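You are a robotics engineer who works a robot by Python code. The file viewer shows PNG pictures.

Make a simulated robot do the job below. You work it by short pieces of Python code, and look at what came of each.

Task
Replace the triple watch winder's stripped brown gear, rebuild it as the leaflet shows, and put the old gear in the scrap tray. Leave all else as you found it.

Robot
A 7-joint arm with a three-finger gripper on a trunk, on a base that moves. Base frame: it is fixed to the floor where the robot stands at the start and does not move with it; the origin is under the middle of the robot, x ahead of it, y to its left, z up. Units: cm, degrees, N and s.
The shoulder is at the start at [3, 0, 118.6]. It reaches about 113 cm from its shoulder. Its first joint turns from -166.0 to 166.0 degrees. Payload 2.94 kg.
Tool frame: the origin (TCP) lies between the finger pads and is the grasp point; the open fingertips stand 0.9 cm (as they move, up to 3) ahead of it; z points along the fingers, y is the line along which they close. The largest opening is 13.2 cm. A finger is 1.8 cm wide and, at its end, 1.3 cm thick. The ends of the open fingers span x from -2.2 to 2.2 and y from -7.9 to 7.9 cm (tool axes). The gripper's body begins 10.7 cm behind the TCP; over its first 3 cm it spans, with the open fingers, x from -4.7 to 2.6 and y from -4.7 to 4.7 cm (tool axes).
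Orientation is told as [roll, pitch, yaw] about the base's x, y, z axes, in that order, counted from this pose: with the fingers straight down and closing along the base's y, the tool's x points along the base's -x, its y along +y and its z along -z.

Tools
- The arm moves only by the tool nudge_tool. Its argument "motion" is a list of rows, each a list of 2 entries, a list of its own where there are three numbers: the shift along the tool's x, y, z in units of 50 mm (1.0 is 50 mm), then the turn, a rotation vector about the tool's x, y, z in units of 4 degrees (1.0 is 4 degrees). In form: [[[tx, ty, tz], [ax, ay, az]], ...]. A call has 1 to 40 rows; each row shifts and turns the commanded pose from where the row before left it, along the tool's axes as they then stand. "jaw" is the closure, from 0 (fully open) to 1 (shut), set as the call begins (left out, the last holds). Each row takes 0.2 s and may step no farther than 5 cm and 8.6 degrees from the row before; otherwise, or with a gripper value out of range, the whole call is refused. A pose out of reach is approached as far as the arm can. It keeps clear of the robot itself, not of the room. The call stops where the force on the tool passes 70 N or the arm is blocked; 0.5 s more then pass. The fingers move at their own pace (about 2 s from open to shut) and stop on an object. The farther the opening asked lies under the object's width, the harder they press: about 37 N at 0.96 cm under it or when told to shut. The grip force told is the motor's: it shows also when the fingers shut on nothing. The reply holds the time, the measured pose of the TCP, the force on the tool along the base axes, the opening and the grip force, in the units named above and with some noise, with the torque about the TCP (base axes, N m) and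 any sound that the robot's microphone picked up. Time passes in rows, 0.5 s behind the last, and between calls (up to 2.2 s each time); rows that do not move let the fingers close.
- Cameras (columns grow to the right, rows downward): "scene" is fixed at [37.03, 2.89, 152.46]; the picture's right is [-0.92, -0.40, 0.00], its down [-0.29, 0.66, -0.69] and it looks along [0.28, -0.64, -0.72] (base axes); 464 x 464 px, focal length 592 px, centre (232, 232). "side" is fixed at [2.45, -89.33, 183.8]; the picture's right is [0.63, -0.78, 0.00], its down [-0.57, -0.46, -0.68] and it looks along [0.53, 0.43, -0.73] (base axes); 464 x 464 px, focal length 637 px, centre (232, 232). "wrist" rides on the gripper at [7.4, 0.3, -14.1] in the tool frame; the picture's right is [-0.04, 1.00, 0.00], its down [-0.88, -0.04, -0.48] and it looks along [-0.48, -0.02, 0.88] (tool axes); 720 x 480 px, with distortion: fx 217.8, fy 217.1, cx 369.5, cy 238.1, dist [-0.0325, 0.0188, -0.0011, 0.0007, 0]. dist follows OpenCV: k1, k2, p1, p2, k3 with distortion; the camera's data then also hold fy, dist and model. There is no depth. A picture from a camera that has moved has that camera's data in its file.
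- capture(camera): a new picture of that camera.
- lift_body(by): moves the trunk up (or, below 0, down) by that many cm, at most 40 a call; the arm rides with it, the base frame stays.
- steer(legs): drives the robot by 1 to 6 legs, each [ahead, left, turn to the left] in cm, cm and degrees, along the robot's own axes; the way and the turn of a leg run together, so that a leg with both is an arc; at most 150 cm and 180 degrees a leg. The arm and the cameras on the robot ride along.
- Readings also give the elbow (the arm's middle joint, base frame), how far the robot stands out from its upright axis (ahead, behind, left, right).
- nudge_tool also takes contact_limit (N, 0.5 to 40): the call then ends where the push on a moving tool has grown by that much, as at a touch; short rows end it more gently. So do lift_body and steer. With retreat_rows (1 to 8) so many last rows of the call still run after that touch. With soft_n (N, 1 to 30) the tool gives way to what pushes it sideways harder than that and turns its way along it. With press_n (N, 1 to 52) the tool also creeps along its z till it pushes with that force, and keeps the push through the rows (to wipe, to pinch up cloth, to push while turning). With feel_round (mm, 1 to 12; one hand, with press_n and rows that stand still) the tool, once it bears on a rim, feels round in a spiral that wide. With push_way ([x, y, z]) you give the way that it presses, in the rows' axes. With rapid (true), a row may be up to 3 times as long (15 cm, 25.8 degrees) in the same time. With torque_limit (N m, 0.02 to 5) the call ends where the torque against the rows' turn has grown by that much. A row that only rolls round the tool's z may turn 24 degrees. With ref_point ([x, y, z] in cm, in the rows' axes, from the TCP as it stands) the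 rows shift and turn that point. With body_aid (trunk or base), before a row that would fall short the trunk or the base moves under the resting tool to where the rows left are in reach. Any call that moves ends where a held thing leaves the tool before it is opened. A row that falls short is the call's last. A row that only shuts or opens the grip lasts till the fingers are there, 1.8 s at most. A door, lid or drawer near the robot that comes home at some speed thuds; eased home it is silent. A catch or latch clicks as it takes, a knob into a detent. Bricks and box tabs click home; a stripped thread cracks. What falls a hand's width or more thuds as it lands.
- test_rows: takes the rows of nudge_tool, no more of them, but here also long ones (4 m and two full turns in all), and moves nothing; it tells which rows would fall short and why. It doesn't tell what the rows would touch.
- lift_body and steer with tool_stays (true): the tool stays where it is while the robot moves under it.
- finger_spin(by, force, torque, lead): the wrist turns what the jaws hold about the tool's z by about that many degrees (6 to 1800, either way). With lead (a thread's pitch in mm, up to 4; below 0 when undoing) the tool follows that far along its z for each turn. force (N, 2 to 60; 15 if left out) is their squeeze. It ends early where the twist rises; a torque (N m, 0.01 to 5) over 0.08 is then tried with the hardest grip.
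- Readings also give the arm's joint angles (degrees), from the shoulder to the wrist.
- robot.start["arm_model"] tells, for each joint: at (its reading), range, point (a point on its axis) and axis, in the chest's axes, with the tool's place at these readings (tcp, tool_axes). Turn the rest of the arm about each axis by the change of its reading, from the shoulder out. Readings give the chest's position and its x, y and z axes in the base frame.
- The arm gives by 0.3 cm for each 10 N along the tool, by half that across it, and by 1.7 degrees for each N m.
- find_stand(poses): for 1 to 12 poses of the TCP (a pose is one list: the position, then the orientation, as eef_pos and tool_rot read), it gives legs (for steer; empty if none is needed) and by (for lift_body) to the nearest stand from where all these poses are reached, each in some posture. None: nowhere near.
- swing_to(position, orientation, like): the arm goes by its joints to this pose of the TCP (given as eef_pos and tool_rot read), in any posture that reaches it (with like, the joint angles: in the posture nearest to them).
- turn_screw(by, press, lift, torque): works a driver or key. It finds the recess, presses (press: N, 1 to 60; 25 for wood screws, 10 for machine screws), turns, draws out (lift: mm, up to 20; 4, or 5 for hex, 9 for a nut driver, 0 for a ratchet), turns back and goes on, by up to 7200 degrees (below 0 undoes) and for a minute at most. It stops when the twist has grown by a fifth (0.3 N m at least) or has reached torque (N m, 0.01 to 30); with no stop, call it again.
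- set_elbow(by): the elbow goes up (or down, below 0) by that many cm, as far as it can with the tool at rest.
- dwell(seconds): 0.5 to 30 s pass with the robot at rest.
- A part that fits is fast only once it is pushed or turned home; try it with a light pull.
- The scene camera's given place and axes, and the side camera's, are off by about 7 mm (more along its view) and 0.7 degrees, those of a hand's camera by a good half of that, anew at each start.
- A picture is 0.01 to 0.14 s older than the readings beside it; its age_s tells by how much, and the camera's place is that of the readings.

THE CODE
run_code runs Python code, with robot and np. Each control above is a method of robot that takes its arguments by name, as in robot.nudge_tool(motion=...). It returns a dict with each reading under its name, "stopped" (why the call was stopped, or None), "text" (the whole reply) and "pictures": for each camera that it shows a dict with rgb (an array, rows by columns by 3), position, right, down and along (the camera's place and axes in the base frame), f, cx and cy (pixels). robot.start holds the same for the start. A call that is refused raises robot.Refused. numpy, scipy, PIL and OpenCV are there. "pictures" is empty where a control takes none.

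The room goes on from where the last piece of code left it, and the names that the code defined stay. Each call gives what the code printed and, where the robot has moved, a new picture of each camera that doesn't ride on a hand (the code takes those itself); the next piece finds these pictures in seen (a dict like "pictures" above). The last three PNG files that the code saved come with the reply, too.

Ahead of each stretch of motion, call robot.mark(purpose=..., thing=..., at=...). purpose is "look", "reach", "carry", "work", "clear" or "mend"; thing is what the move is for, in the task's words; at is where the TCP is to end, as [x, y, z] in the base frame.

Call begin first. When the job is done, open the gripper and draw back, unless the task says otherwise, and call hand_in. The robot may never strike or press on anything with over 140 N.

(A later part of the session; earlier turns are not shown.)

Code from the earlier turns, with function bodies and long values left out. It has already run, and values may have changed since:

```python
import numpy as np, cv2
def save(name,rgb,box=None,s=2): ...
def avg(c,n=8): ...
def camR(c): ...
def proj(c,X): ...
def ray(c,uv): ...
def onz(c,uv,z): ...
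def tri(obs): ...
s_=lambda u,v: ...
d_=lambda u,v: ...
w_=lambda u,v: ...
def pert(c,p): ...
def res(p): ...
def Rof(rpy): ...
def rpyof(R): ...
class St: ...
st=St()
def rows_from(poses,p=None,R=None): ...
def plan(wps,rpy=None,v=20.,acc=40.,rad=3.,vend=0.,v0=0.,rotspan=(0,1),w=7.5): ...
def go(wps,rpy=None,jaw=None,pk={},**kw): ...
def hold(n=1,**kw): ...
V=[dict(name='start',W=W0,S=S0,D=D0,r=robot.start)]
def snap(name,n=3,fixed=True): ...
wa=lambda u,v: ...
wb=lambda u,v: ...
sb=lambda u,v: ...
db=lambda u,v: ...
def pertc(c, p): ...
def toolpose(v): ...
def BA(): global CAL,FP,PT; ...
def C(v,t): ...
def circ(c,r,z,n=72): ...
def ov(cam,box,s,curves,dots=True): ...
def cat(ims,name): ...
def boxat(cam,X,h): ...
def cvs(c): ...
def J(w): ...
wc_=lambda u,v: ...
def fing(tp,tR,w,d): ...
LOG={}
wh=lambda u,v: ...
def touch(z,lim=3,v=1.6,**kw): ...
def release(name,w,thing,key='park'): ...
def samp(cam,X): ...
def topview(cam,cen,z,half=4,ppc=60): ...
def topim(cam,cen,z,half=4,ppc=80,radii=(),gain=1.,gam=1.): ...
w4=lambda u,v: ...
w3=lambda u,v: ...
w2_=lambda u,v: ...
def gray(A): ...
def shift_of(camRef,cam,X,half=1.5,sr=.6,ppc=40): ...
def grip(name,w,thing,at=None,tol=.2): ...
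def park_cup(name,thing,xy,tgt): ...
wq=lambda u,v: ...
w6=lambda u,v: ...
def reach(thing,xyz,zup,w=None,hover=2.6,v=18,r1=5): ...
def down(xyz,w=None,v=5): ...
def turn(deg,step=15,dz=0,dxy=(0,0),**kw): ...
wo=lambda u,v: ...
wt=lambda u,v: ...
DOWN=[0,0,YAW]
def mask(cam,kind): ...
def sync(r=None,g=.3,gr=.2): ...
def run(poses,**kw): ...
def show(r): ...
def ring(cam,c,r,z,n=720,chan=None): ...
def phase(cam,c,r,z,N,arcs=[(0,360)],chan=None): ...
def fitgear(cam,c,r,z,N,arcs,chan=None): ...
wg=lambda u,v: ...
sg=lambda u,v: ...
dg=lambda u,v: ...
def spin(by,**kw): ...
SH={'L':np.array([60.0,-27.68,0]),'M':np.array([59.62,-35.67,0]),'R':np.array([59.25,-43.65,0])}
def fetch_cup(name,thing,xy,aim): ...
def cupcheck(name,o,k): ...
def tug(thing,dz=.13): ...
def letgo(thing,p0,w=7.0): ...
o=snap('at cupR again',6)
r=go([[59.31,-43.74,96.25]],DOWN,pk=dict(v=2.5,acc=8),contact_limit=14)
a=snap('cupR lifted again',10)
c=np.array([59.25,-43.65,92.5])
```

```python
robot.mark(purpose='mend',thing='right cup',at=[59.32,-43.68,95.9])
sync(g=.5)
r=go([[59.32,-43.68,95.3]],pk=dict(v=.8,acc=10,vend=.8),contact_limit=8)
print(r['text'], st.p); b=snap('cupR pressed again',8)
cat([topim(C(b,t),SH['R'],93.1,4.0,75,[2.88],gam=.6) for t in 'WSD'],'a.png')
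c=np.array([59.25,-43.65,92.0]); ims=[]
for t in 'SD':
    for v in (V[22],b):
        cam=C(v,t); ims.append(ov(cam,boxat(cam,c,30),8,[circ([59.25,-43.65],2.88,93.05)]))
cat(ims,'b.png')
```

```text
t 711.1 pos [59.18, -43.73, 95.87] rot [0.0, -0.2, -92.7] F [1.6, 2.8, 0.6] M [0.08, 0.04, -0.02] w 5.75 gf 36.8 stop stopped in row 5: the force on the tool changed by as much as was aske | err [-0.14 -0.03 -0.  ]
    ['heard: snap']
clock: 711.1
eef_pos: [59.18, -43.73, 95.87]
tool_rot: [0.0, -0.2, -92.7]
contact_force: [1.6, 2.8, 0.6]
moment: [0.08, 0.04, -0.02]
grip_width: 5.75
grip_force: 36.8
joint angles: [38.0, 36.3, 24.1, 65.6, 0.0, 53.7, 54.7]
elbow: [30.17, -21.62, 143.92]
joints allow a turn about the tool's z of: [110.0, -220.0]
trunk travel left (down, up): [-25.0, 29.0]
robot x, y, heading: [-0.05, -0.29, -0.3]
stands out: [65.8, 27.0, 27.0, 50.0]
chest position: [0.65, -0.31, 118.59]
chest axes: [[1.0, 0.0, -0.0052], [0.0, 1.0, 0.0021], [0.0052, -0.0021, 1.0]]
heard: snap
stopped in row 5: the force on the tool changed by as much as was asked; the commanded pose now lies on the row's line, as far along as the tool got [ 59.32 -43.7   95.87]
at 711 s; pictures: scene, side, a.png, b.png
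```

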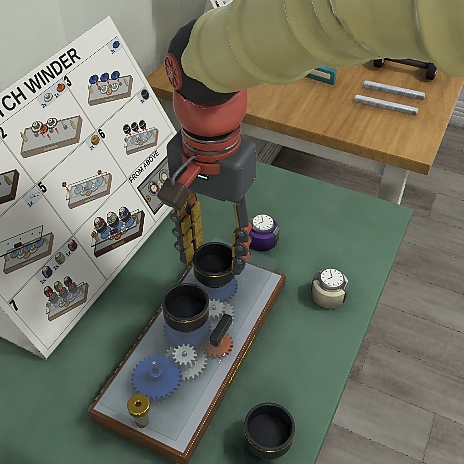

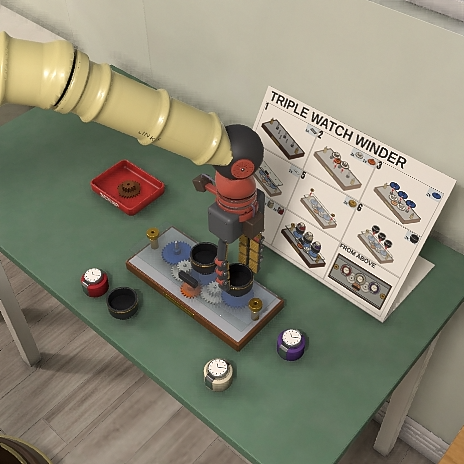

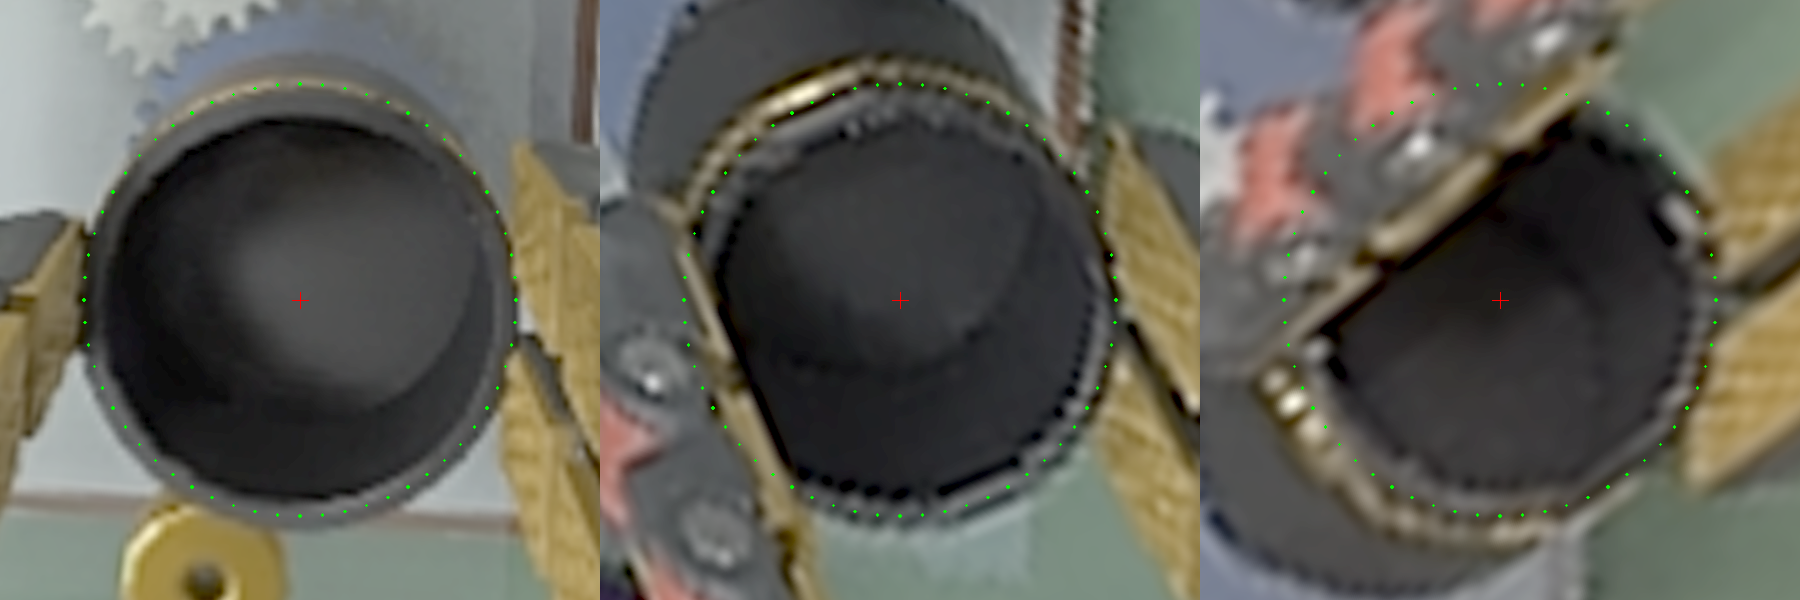

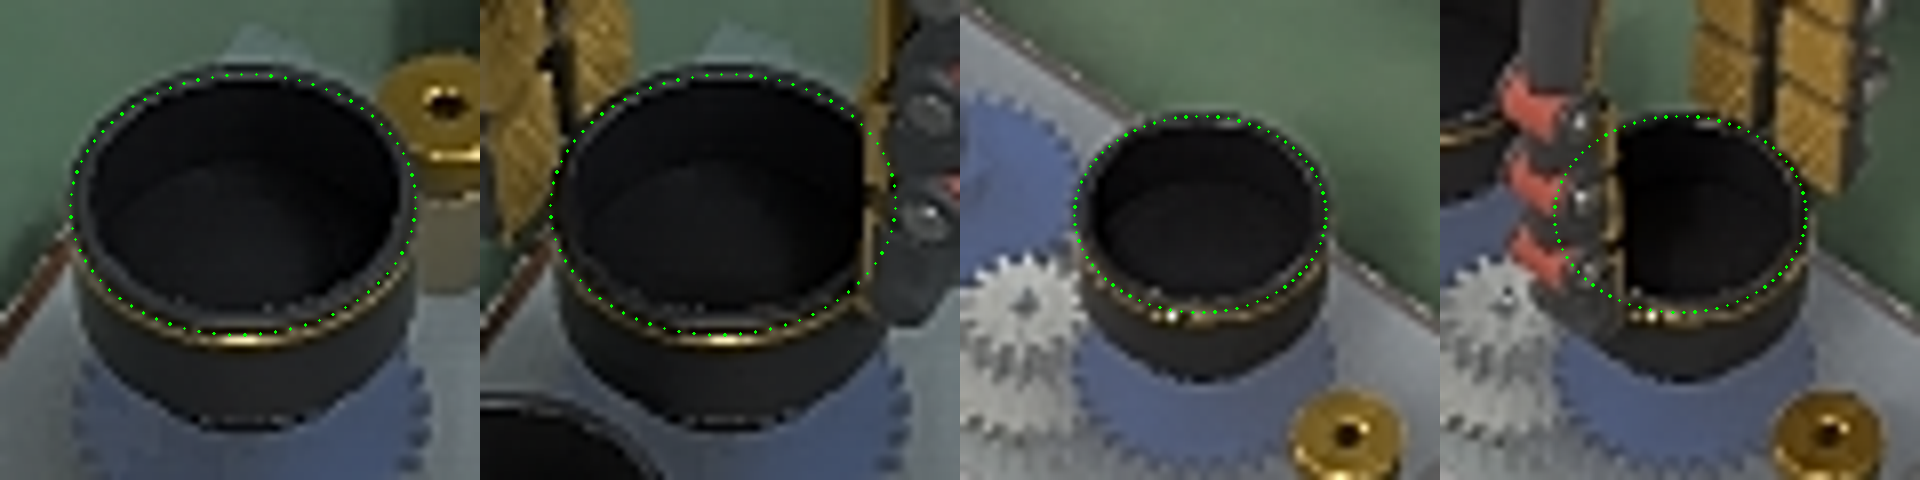

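```python
st.p[:2]=.5*(st.p[:2]+np.array(st.last['eef_pos'][:2]))
p0,r=tug('right cup',.12)
ok=(abs(r['eef_pos'][2]-p0[2])<.05) and 'pop' not in r['text']
print(ok)
if ok:
    r=letgo('right cup',p0); sync(g=.4)
    if 'pop' not in r['text']:
        o=reach('left cup',[44.92,-27.2,88.72],98.8)
        cat([topim(C(o,t),[44.92,-27.2],87.33,4,70,[2.88],gam=.6) for t in 'WSD'],'a.png')
        ims=[]
        for t in 'SD':
            for v in (V[22],o):
                cam=C(v,t); ims.append(ov(cam,boxat(cam,c,30),8,[circ([59.25,-43.65],2.88,93.05)]))
        cat(ims,'b.png')
```

```text
t 711.3 pos [59.19, -43.73, 95.87] rot [0.0, -0.2, -92.7] F [1.2, 2.0, -2.9] M [0.07, 0.03, 0.01] w 5.75 gf 36.8 stop  | err [-0.06 -0.02 -0.12]
True
t 712.3 pos [59.29, -43.84, 95.82] rot [-0.1, -0.1, -92.7] F [0.1, 0.4, 0.2] M [0.02, 0.0, 0.04] w 6.97 gf 0.0 stop  | err [ 0.04 -0.13 -0.  ]
t 714.9 pos [44.87, -27.36, 91.25] rot [-0.1, -0.1, -92.7] F [-0.1, -0.1, 0.3] M [-0.01, 0.02, 0.0] w 6.97 gf 0.1 stop  | err [-0.05 -0.16 -0.07]
at 715 s; pictures: scene, side, a.png, b.png
```

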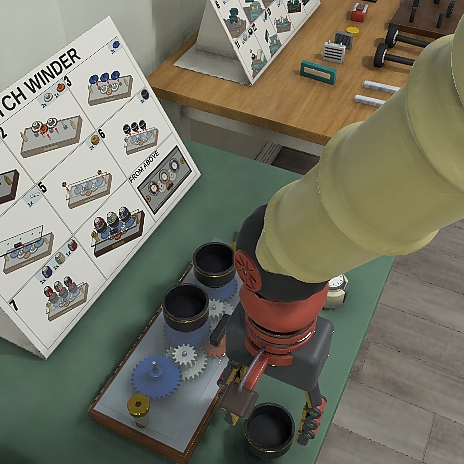

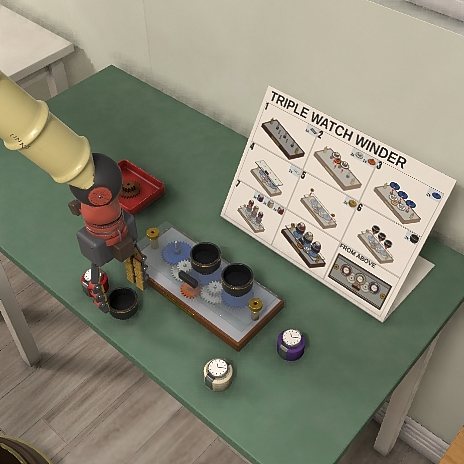

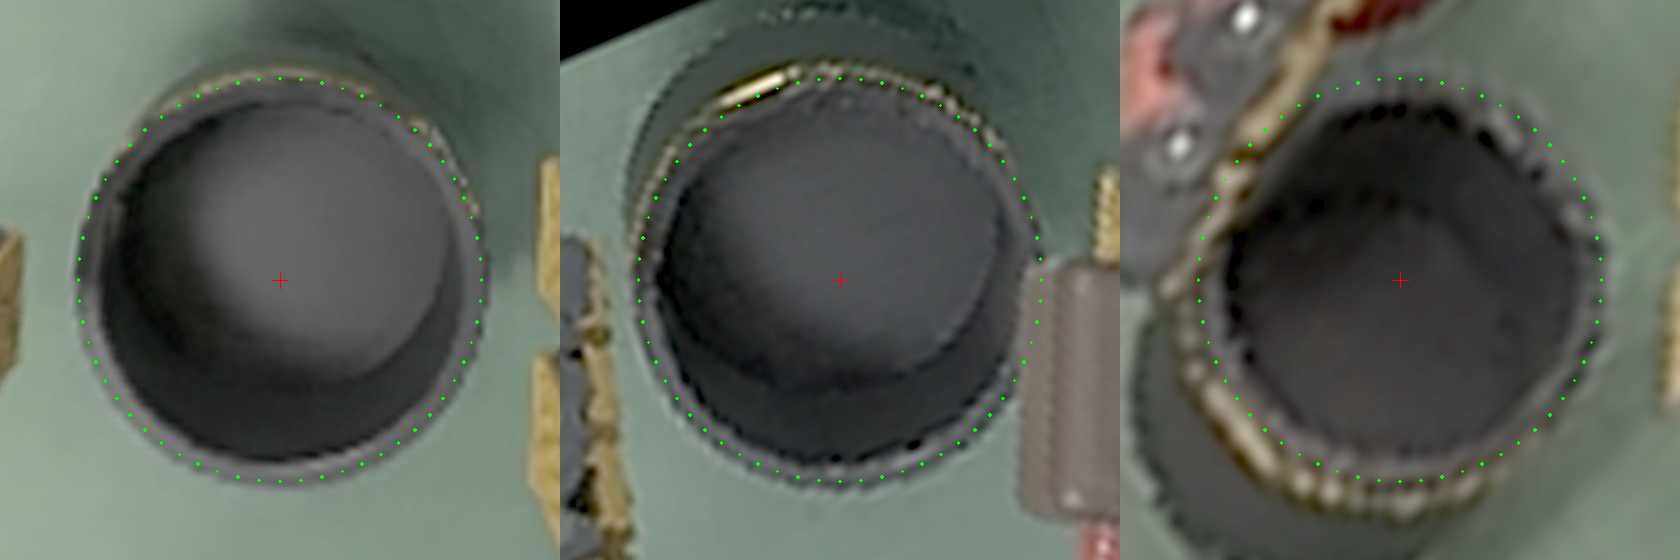

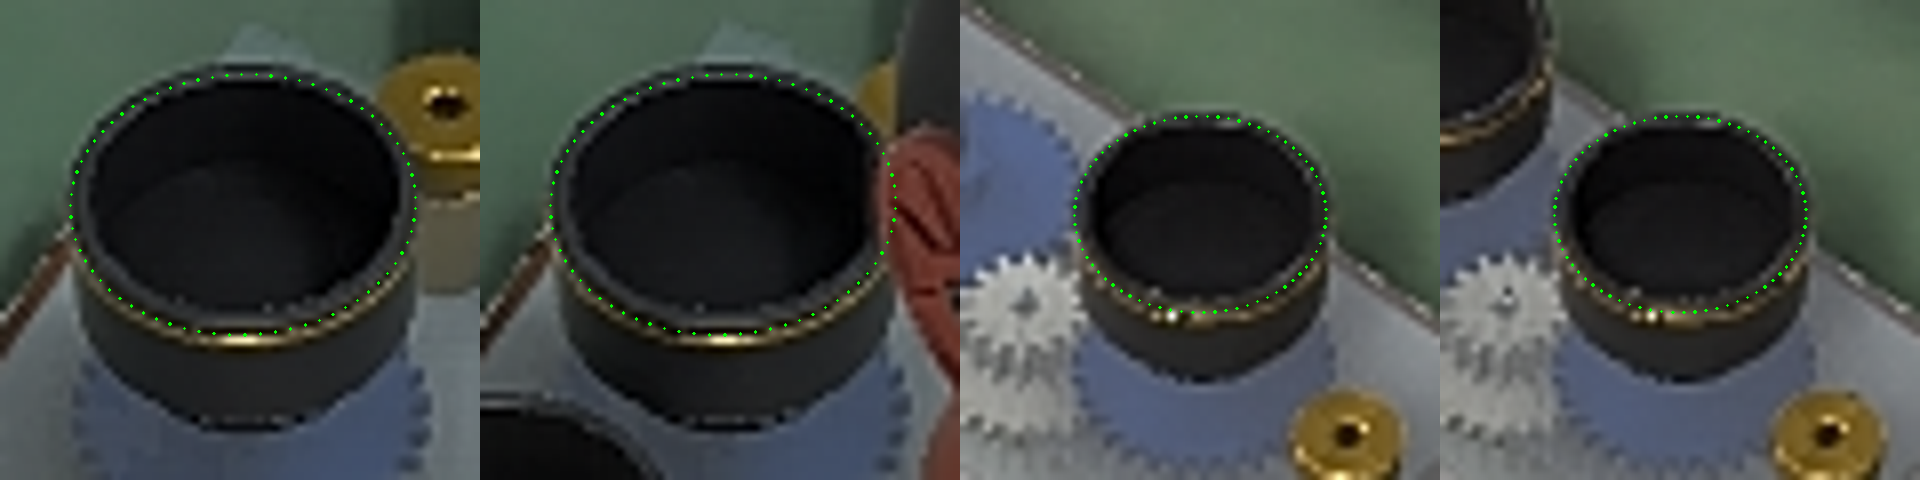

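```python
o=fetch_cup('cupL','left cup',(44.93,-27.28),(60.03,-27.70))
print(o['r']['eef_pos'], LOG['cupL']['grip2']['eef_pos'])
cupcheck('cupL',o,'L')
```

```text
t 716.6 pos [44.93, -27.25, 88.71] rot [-0.1, -0.1, -92.7] F [-0.3, -0.1, 0.4] M [0.01, 0.01, 0.0] w 6.97 gf 0.0 stop  | err [ 0.    0.03 -0.01]
t 717.8 pos [44.96, -27.21, 88.8] rot [-0.1, -0.1, -92.7] F [0.7, -0.5, -0.1] M [0.04, 0.02, -0.01] w 5.75 gf 35.4 stop  | err [0.03 0.07 0.08]
    ['mean force: [0.19, -0.19, 0.22]']
t 720.8 pos [59.9, -27.57, 96.56] rot [-0.2, 0.0, -92.8] F [-0.4, 0.6, -0.1] M [-0.02, -0.01, 0.0] w 5.75 gf 36.8 stop  | err [-0.13  0.13  0.06]
[59.9, -27.57, 96.56] [44.96, -27.21, 88.8]
at 721 s; pictures: scene, side, a.png, b.png, c.png
```

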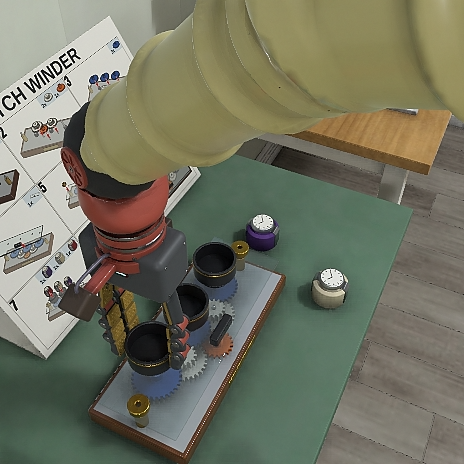

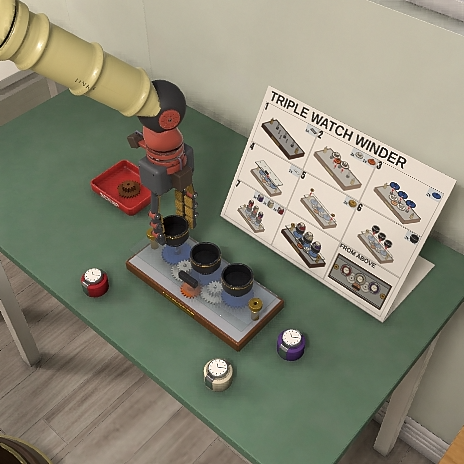

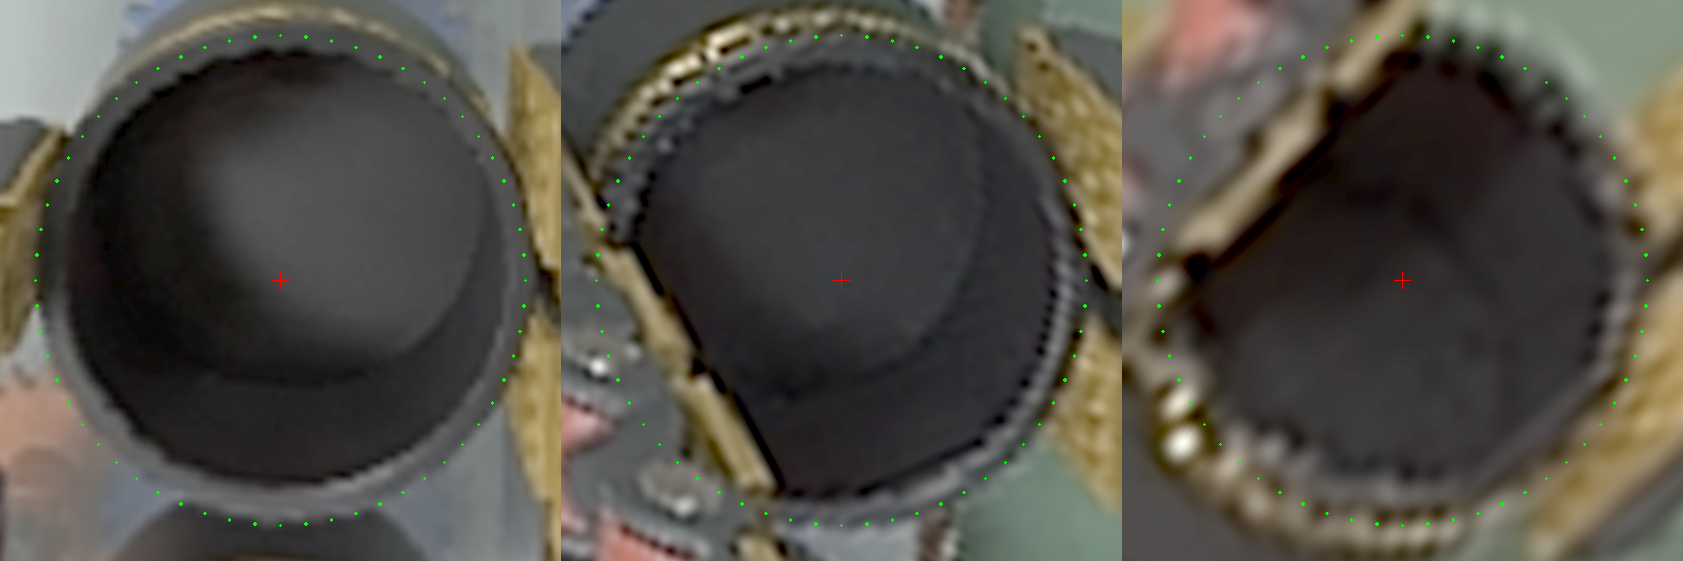

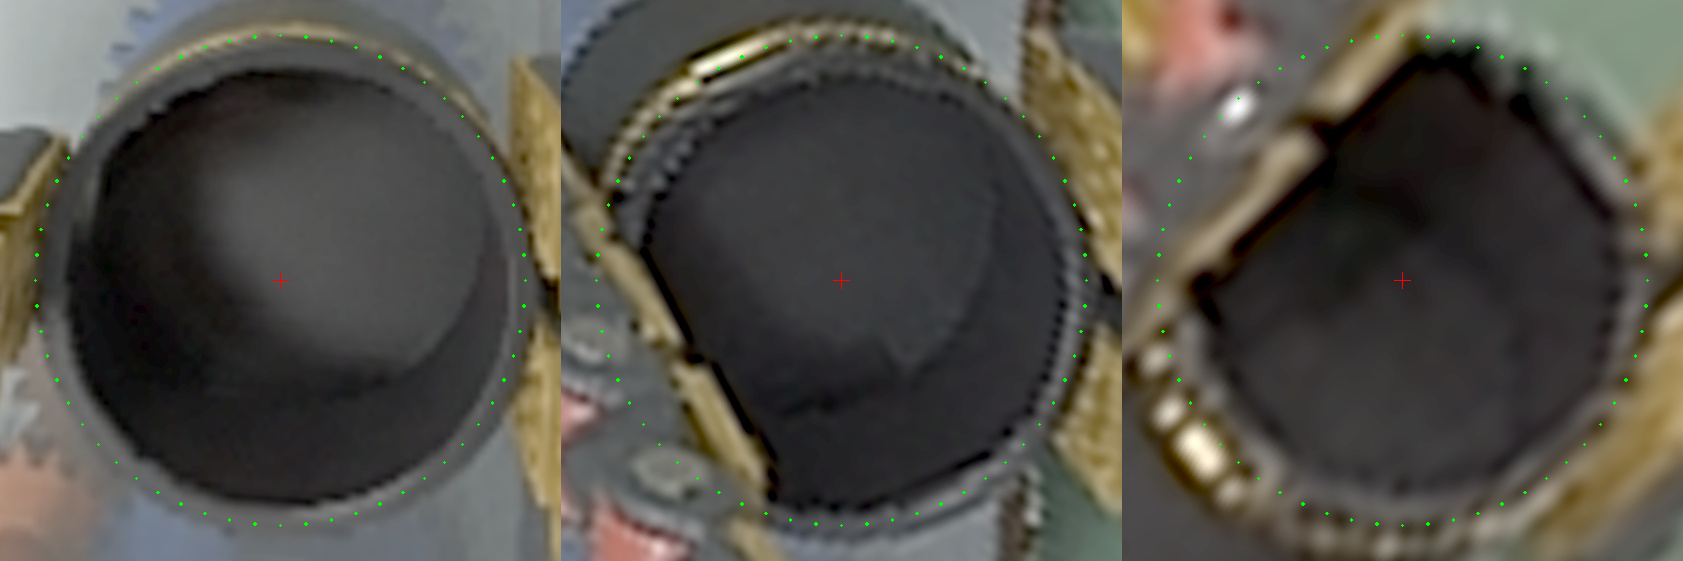

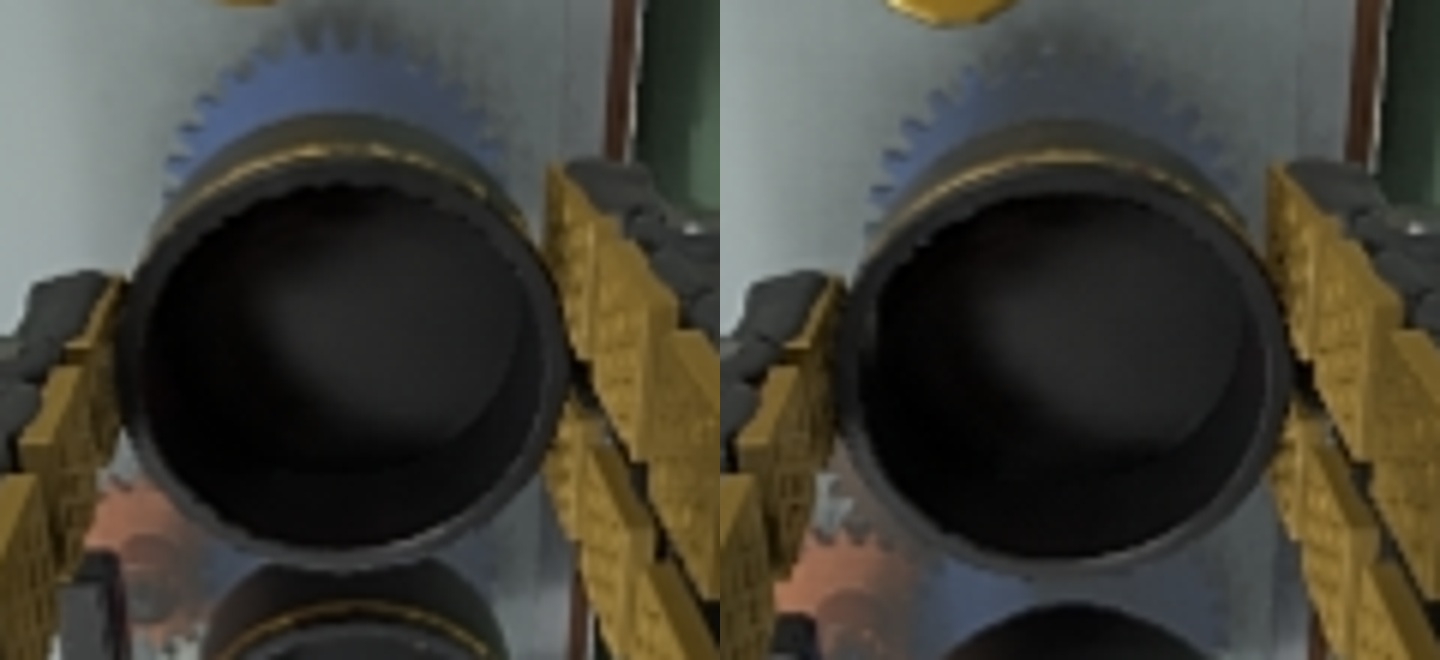

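```python
robot.mark(purpose='work',thing='left cup',at=[60.04,-27.70,94.5])
ax,ay=60.04,-27.70
r=go([[ax,ay,96.3],[ax,ay,93.9]],pk=dict(v=1.0,acc=10,rad=.05,vend=.8),contact_limit=6)
print(r['text'], st.p)
if 'snap' in r['text'] and r['eef_pos'][2]<94.75:
    st.p[:2]=.5*(st.p[:2]+np.array(st.last['eef_pos'][:2]))
    p0,r=tug('left cup',.12)
    ok=(abs(r['eef_pos'][2]-p0[2])<.05) and 'pop' not in r['text']
    print(ok)
    if ok: r=letgo('left cup',p0); sync(g=.4)
a=snap('cupL lowered',6)
```

```text
t 723.9 pos [60.0, -27.71, 94.56] rot [-0.3, -0.1, -92.8] F [-2.8, -0.5, 0.3] M [-0.05, 0.0, -0.01] w 5.75 gf 36.9 stop stopped in row 13: the force on the tool changed by as much as was ask | err [-0.04 -0.01  0.  ]
    ['heard: snap']
clock: 723.9
eef_pos: [60.0, -27.71, 94.56]
tool_rot: [-0.3, -0.1, -92.8]
contact_force: [-2.8, -0.5, 0.3]
moment: [-0.05, 0.0, -0.01]
grip_width: 5.75
grip_force: 36.9
joint angles: [26.0, 25.8, 30.3, 78.4, 0.0, 45.4, 66.6]
elbow: [30.6, -13.32, 147.98]
joints allow a turn about the tool's z of: [100.0, -230.0]
trunk travel left (down, up): [-25.0, 29.0]
robot x, y, heading: [-0.05, -0.29, -0.3]
stands out: [66.6, 27.0, 27.0, 33.8]
chest position: [0.61, -0.07, 118.57]
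chest axes: [[1.0, 0.0, -0.0046], [0.0, 1.0, 0.0012], [0.0046, -0.0012, 1.0]]
heard: snap
stopped in row 13: the force on the tool changed by as much as was asked; the commanded pose now lies on the row's line, as far along as the tool got [ 60.04 -27.7   94.56]
t 724.2 pos [59.99, -27.71, 94.56] rot [-0.2, 0.0, -92.8] F [0.6, 2.3, -2.6] M [0.01, -0.01, -0.02] w 5.75 gf 36.2 stop  | err [-0.03 -0.01 -0.12]
True
t 725.2 pos [60.16, -27.77, 94.48] rot [-0.1, -0.3, -92.6] F [0.4, 0.0, -0.6] M [0.0, -0.01, -0.02] w 6.96 gf 0.0 stop  | err [ 0.14 -0.07 -0.03]
at 725 s; pictures: scene, side
```

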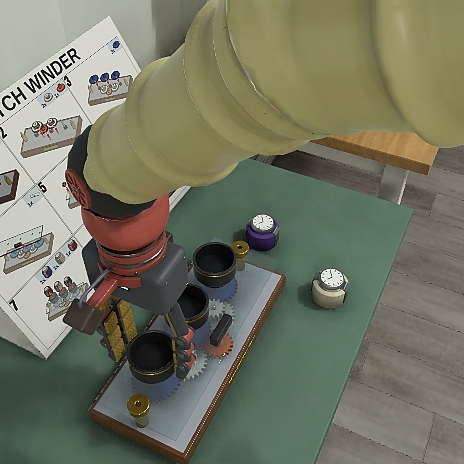

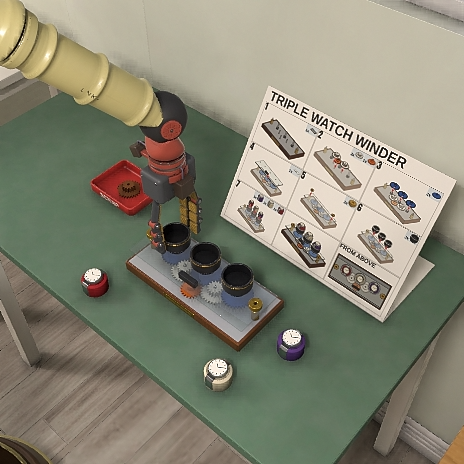

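```python
a=snap('leaflet again',16)
cat([ov(C(a,'D'),(225,185,405,320),8,[])],'a.png')
cat([ov(C(V[0],'D'),(120,200,300,355),5,[]),ov(C(V[0],'S'),(80,215,300,464),4,[])],'b.png')
cat([ov(C(V[-2] if False else V[110],'S'),(20,130,200,340),5,[])],'c.png')
```

```text
at 725 s; pictures: a.png, b.png, c.png
```

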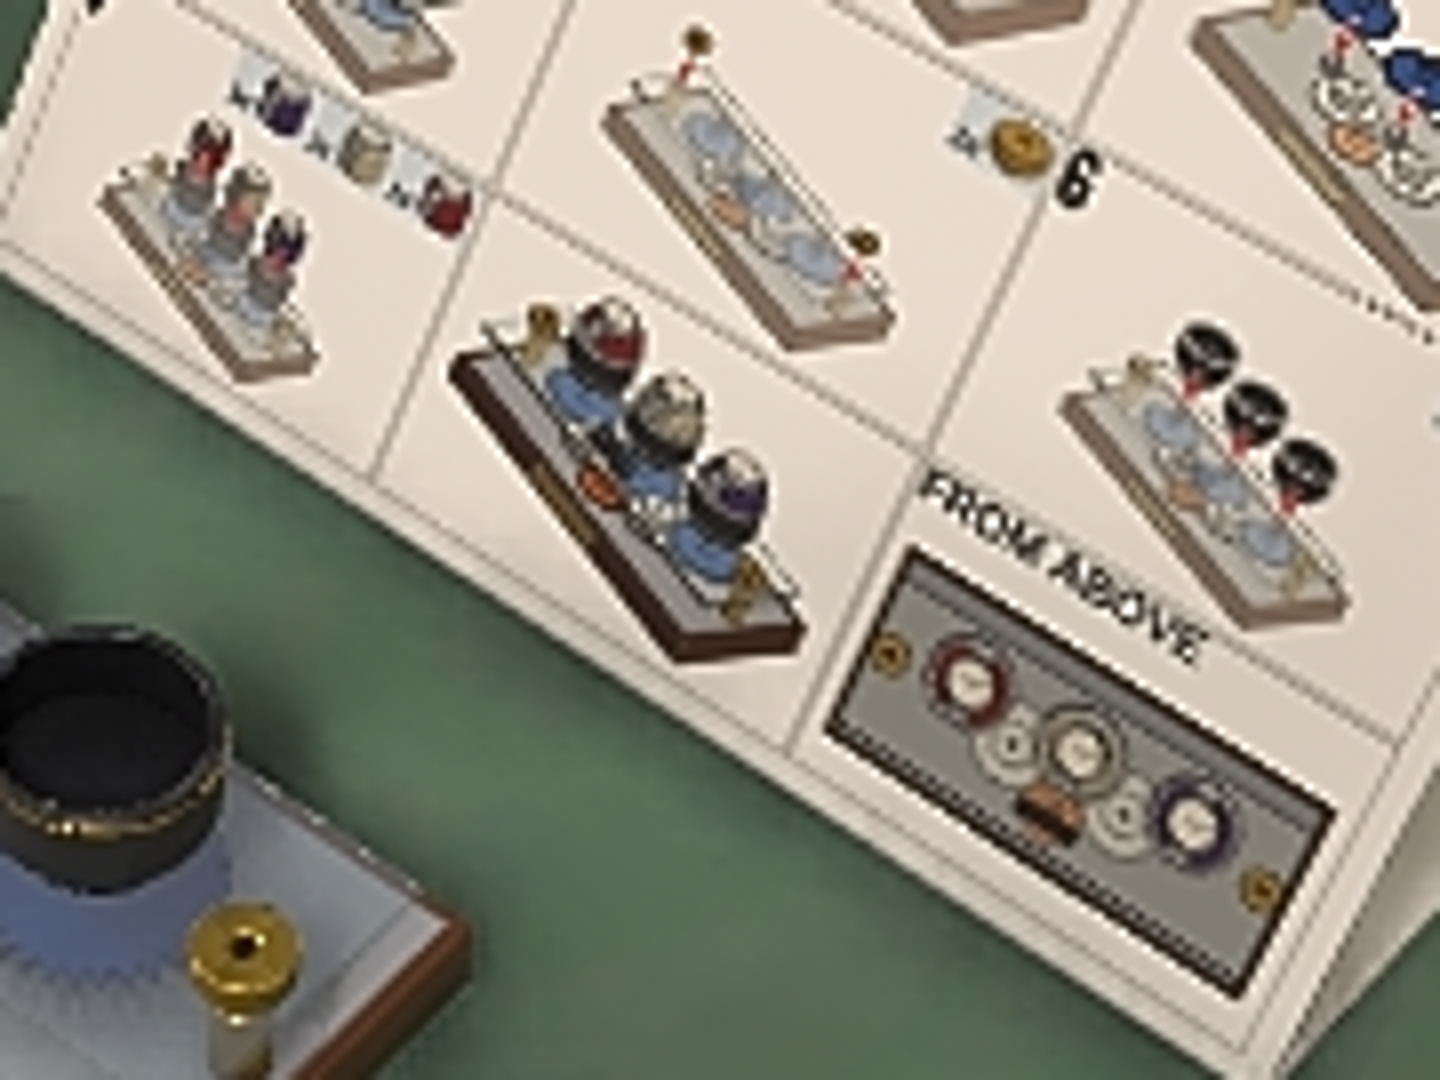

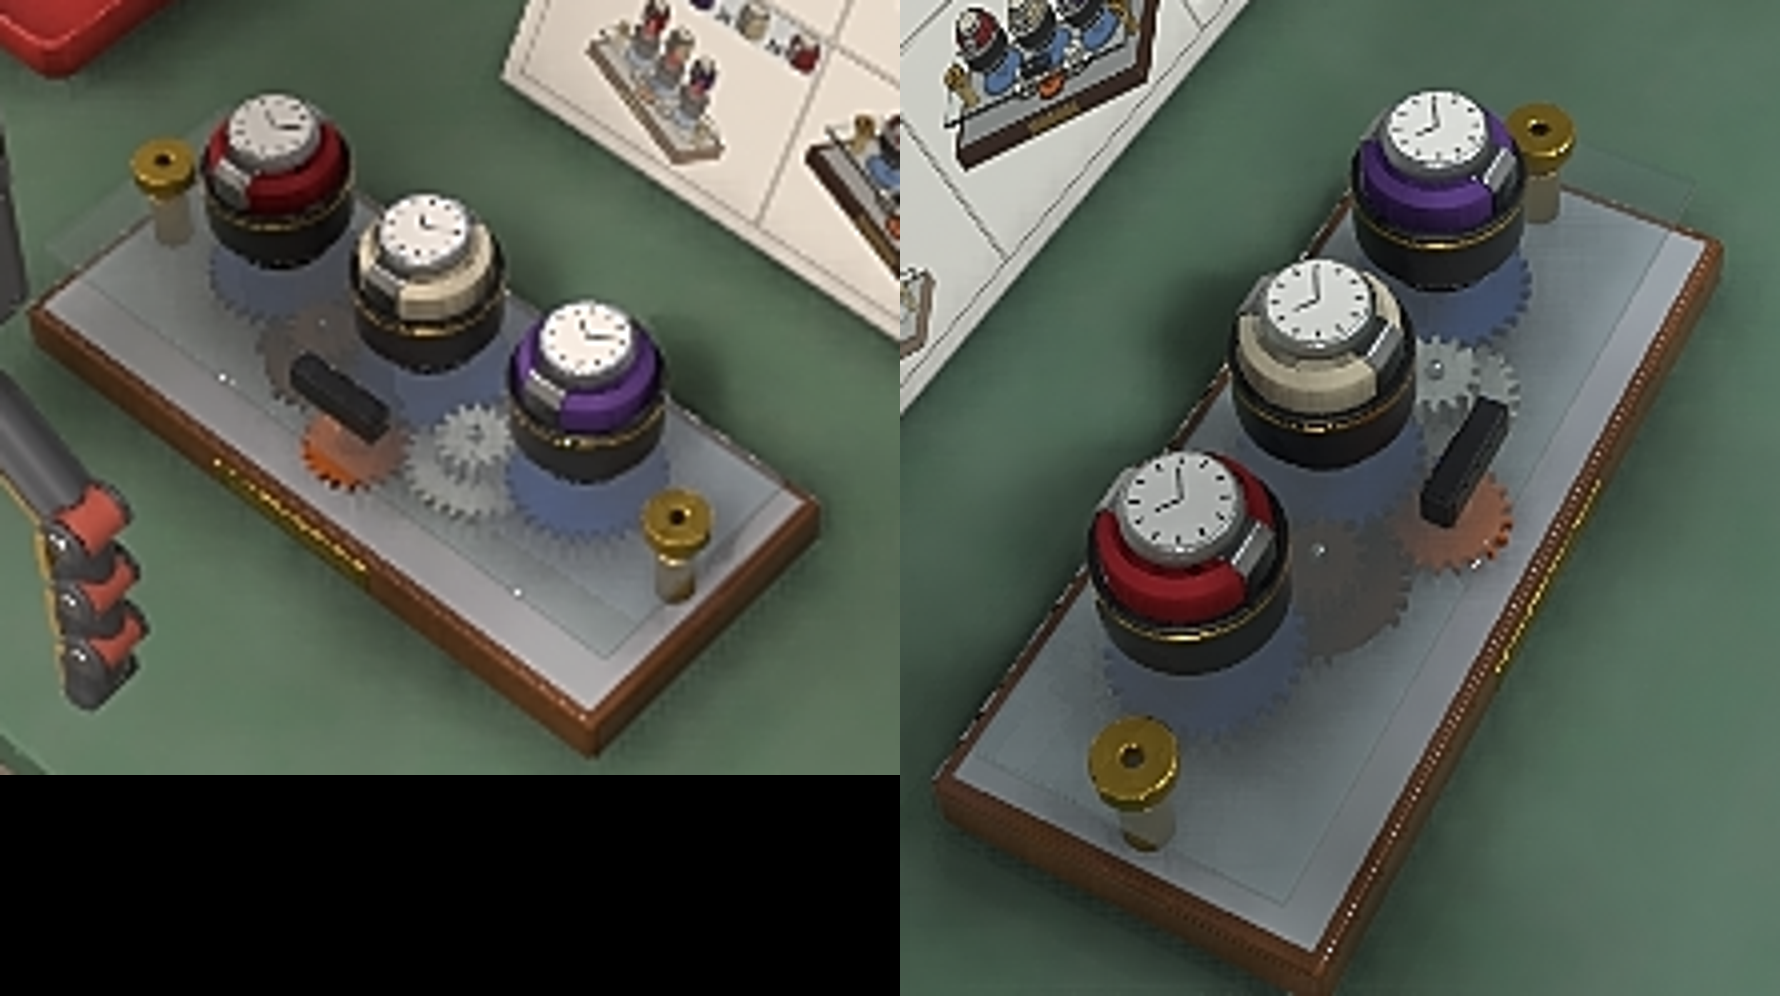

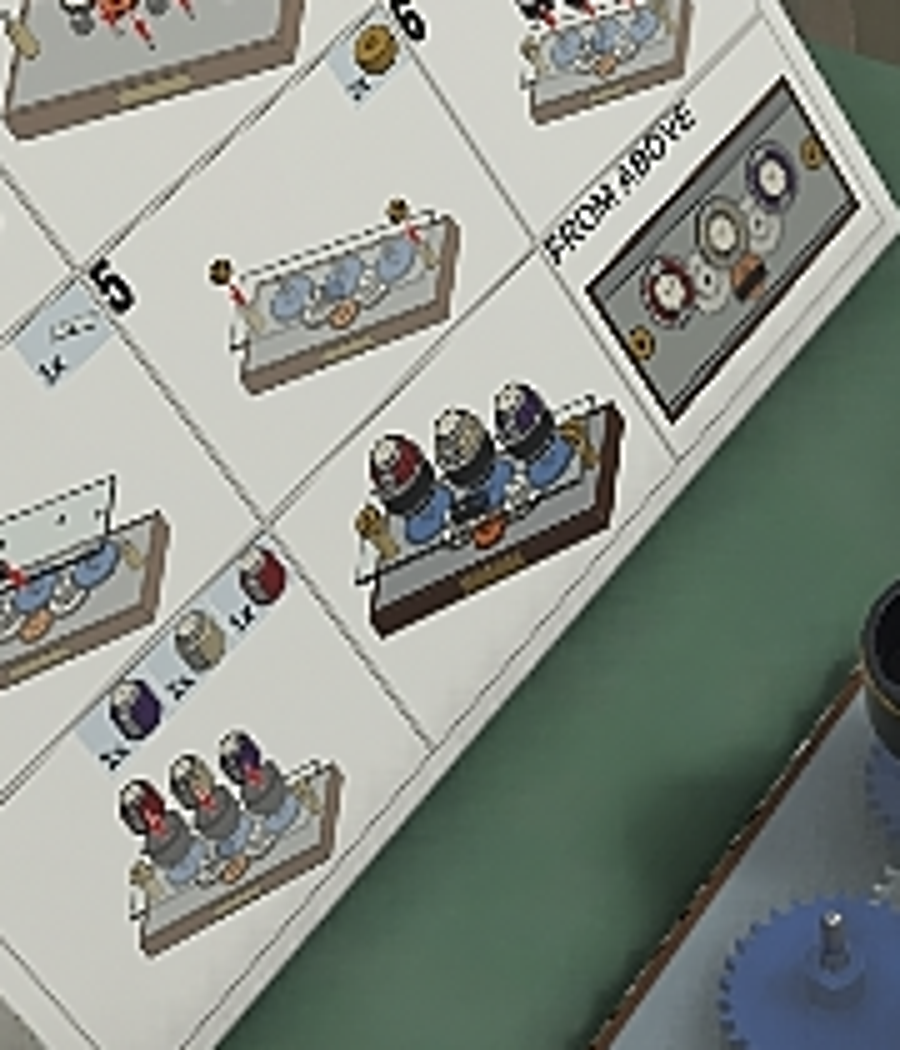

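```python
o=reach('red watch',[45.33,-19.11,89.42],98.6)
def facecheck(o,xy,z,f='a.png',ref=None):
    ims=[topim(C(o,t),xy,z,3.6,70,[1.55,2.4],gam=.8) for t in 'WSD']
    cat(ims,f)
facecheck(o,[45.33,-19.11],88.05)
facecheck(V[12],[45.33,-19.11],88.05,'b.png')
ims=[]; cL=np.array([60.0,-27.68,92.0])
for t in 'SD':
    for v in (V[12],o):
        cam=C(v,t); ims.append(ov(cam,boxat(cam,cL,30),8,[circ([60.0,-27.68],2.88,93.05)]))
cat(ims,'c.png')
```

```text
t 727.6 pos [45.16, -19.14, 92.04] rot [0.1, -0.1, -92.8] F [0.2, -0.7, -0.2] M [-0.01, -0.01, 0.0] w 6.96 gf 0.0 stop  | err [-0.17 -0.03  0.02]
at 728 s; pictures: scene, side, a.png, b.png, c.png
```

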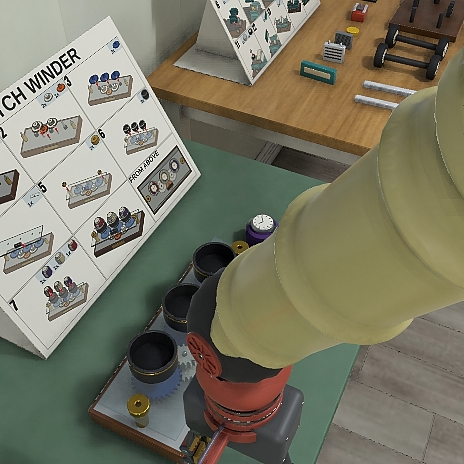

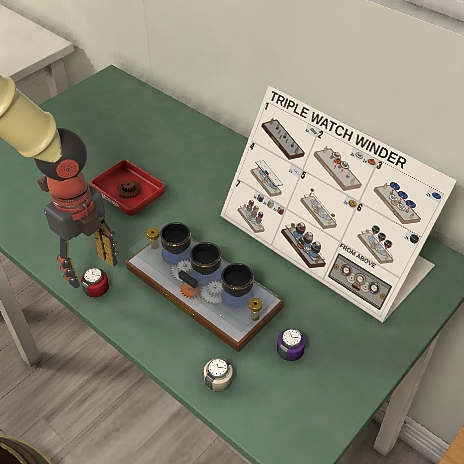

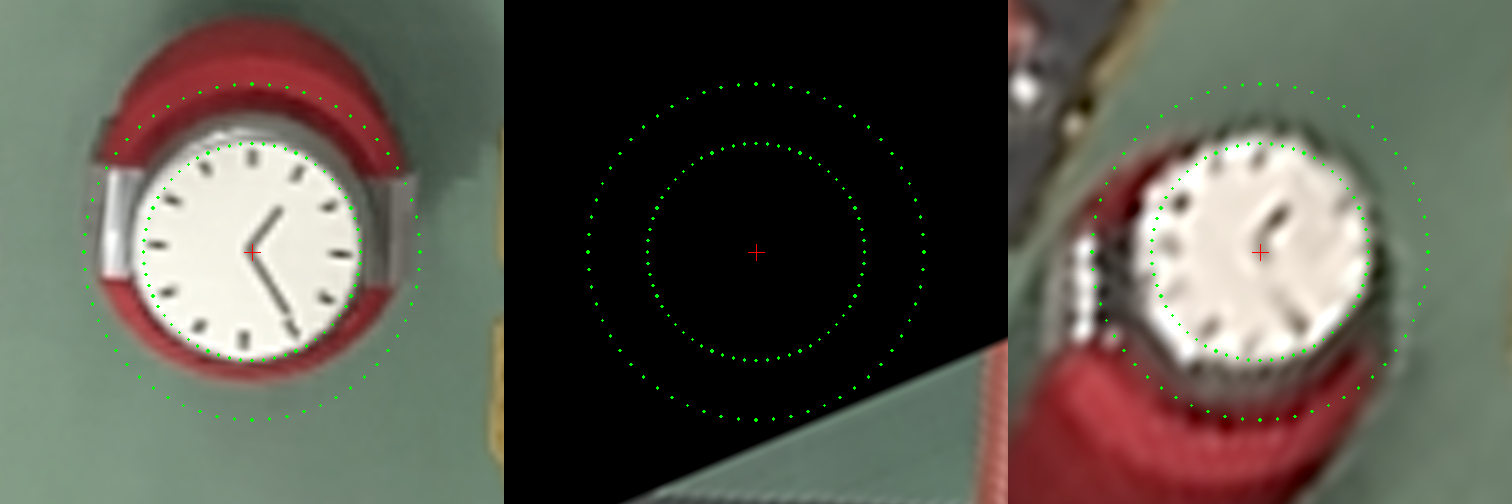

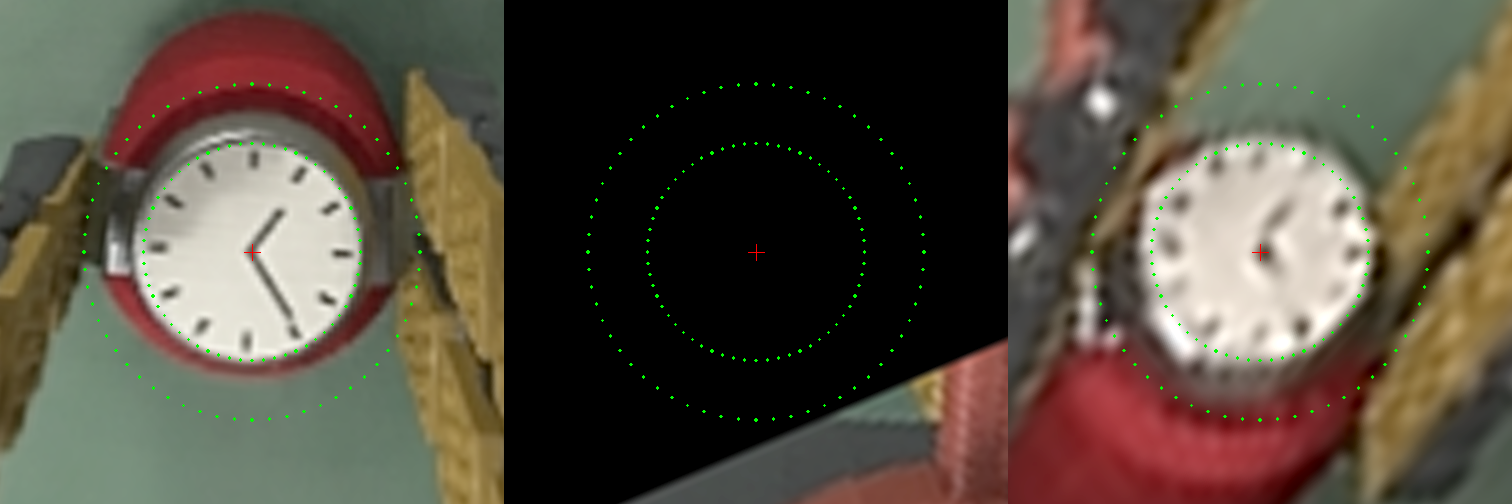

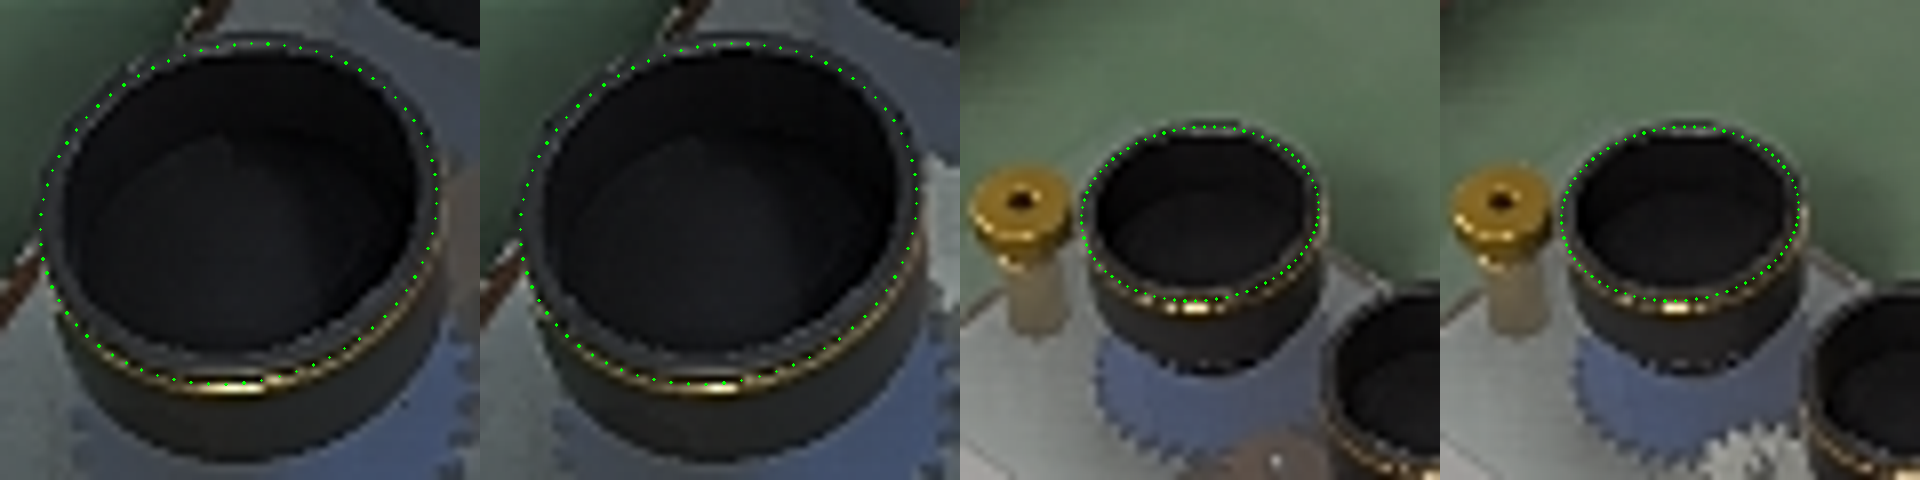

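```python
def fetch_watch(name,thing,xyz,aim,zc=101.2,via=None):
    go([np.array(xyz,float)],DOWN,pk=dict(v=3,acc=6))
    r=grip(name,4.1,thing); assert 4.6<r['grip_width']<5.2
    robot.mark(purpose='carry',thing=thing,at=[aim[0],aim[1],96.85])
    go([[st.p[0],st.p[1],zc],[aim[0],aim[1],zc],[aim[0],aim[1],99.4]],DOWN,pk=dict(v=14,acc=20,rad=[3.0,1.2]))
    sync(); return snap(name+' over cup',6)
def watchcheck(name,o,xy,ref):
    dz=o['r']['eef_pos'][2]-ref['r']['eef_pos'][2]
    facecheck(o,xy,95.45+dz,'a.png'); facecheck(ref,xy,95.45,'b.png')
    cat([ov(C(o,'W'),(320,160,440,270),6,[]),ov(C(ref,'W'),(320,160,440,270),6,[])],'c.png')
o=fetch_watch('red','red watch',(45.33,-19.11,89.48),(60.0,-27.76))
print(o['r']['eef_pos'],LOG['red']['grip2']['eef_pos'])
watchcheck('red',o,(59.98,-27.76),V[11])
```

```text
t 729.4 pos [45.36, -19.2, 89.32] rot [0.1, -0.1, -92.8] F [0.2, -0.2, 0.9] M [-0.02, 0.01, -0.01] w 6.96 gf 0.1 stop  | err [ 0.03 -0.09 -0.16]
t 730.6 pos [45.53, -19.24, 89.43] rot [0.0, -0.1, -92.8] F [-1.2, 0.0, 1.1] M [0.0, 0.03, 0.0] w 4.91 gf 28.5 stop  | err [ 0.2  -0.13 -0.05]
    ['mean force: [-0.2, 0.11, -0.02]']
t 733.9 pos [60.05, -27.54, 99.58] rot [0.1, 0.0, -92.8] F [0.1, -0.2, -1.8] M [-0.02, 0.0, -0.03] w 4.91 gf 28.3 stop  | err [0.05 0.22 0.18]
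[60.05, -27.54, 99.58] [45.53, -19.24, 89.43]
at 734 s; pictures: scene, side, a.png, b.png, c.png
```

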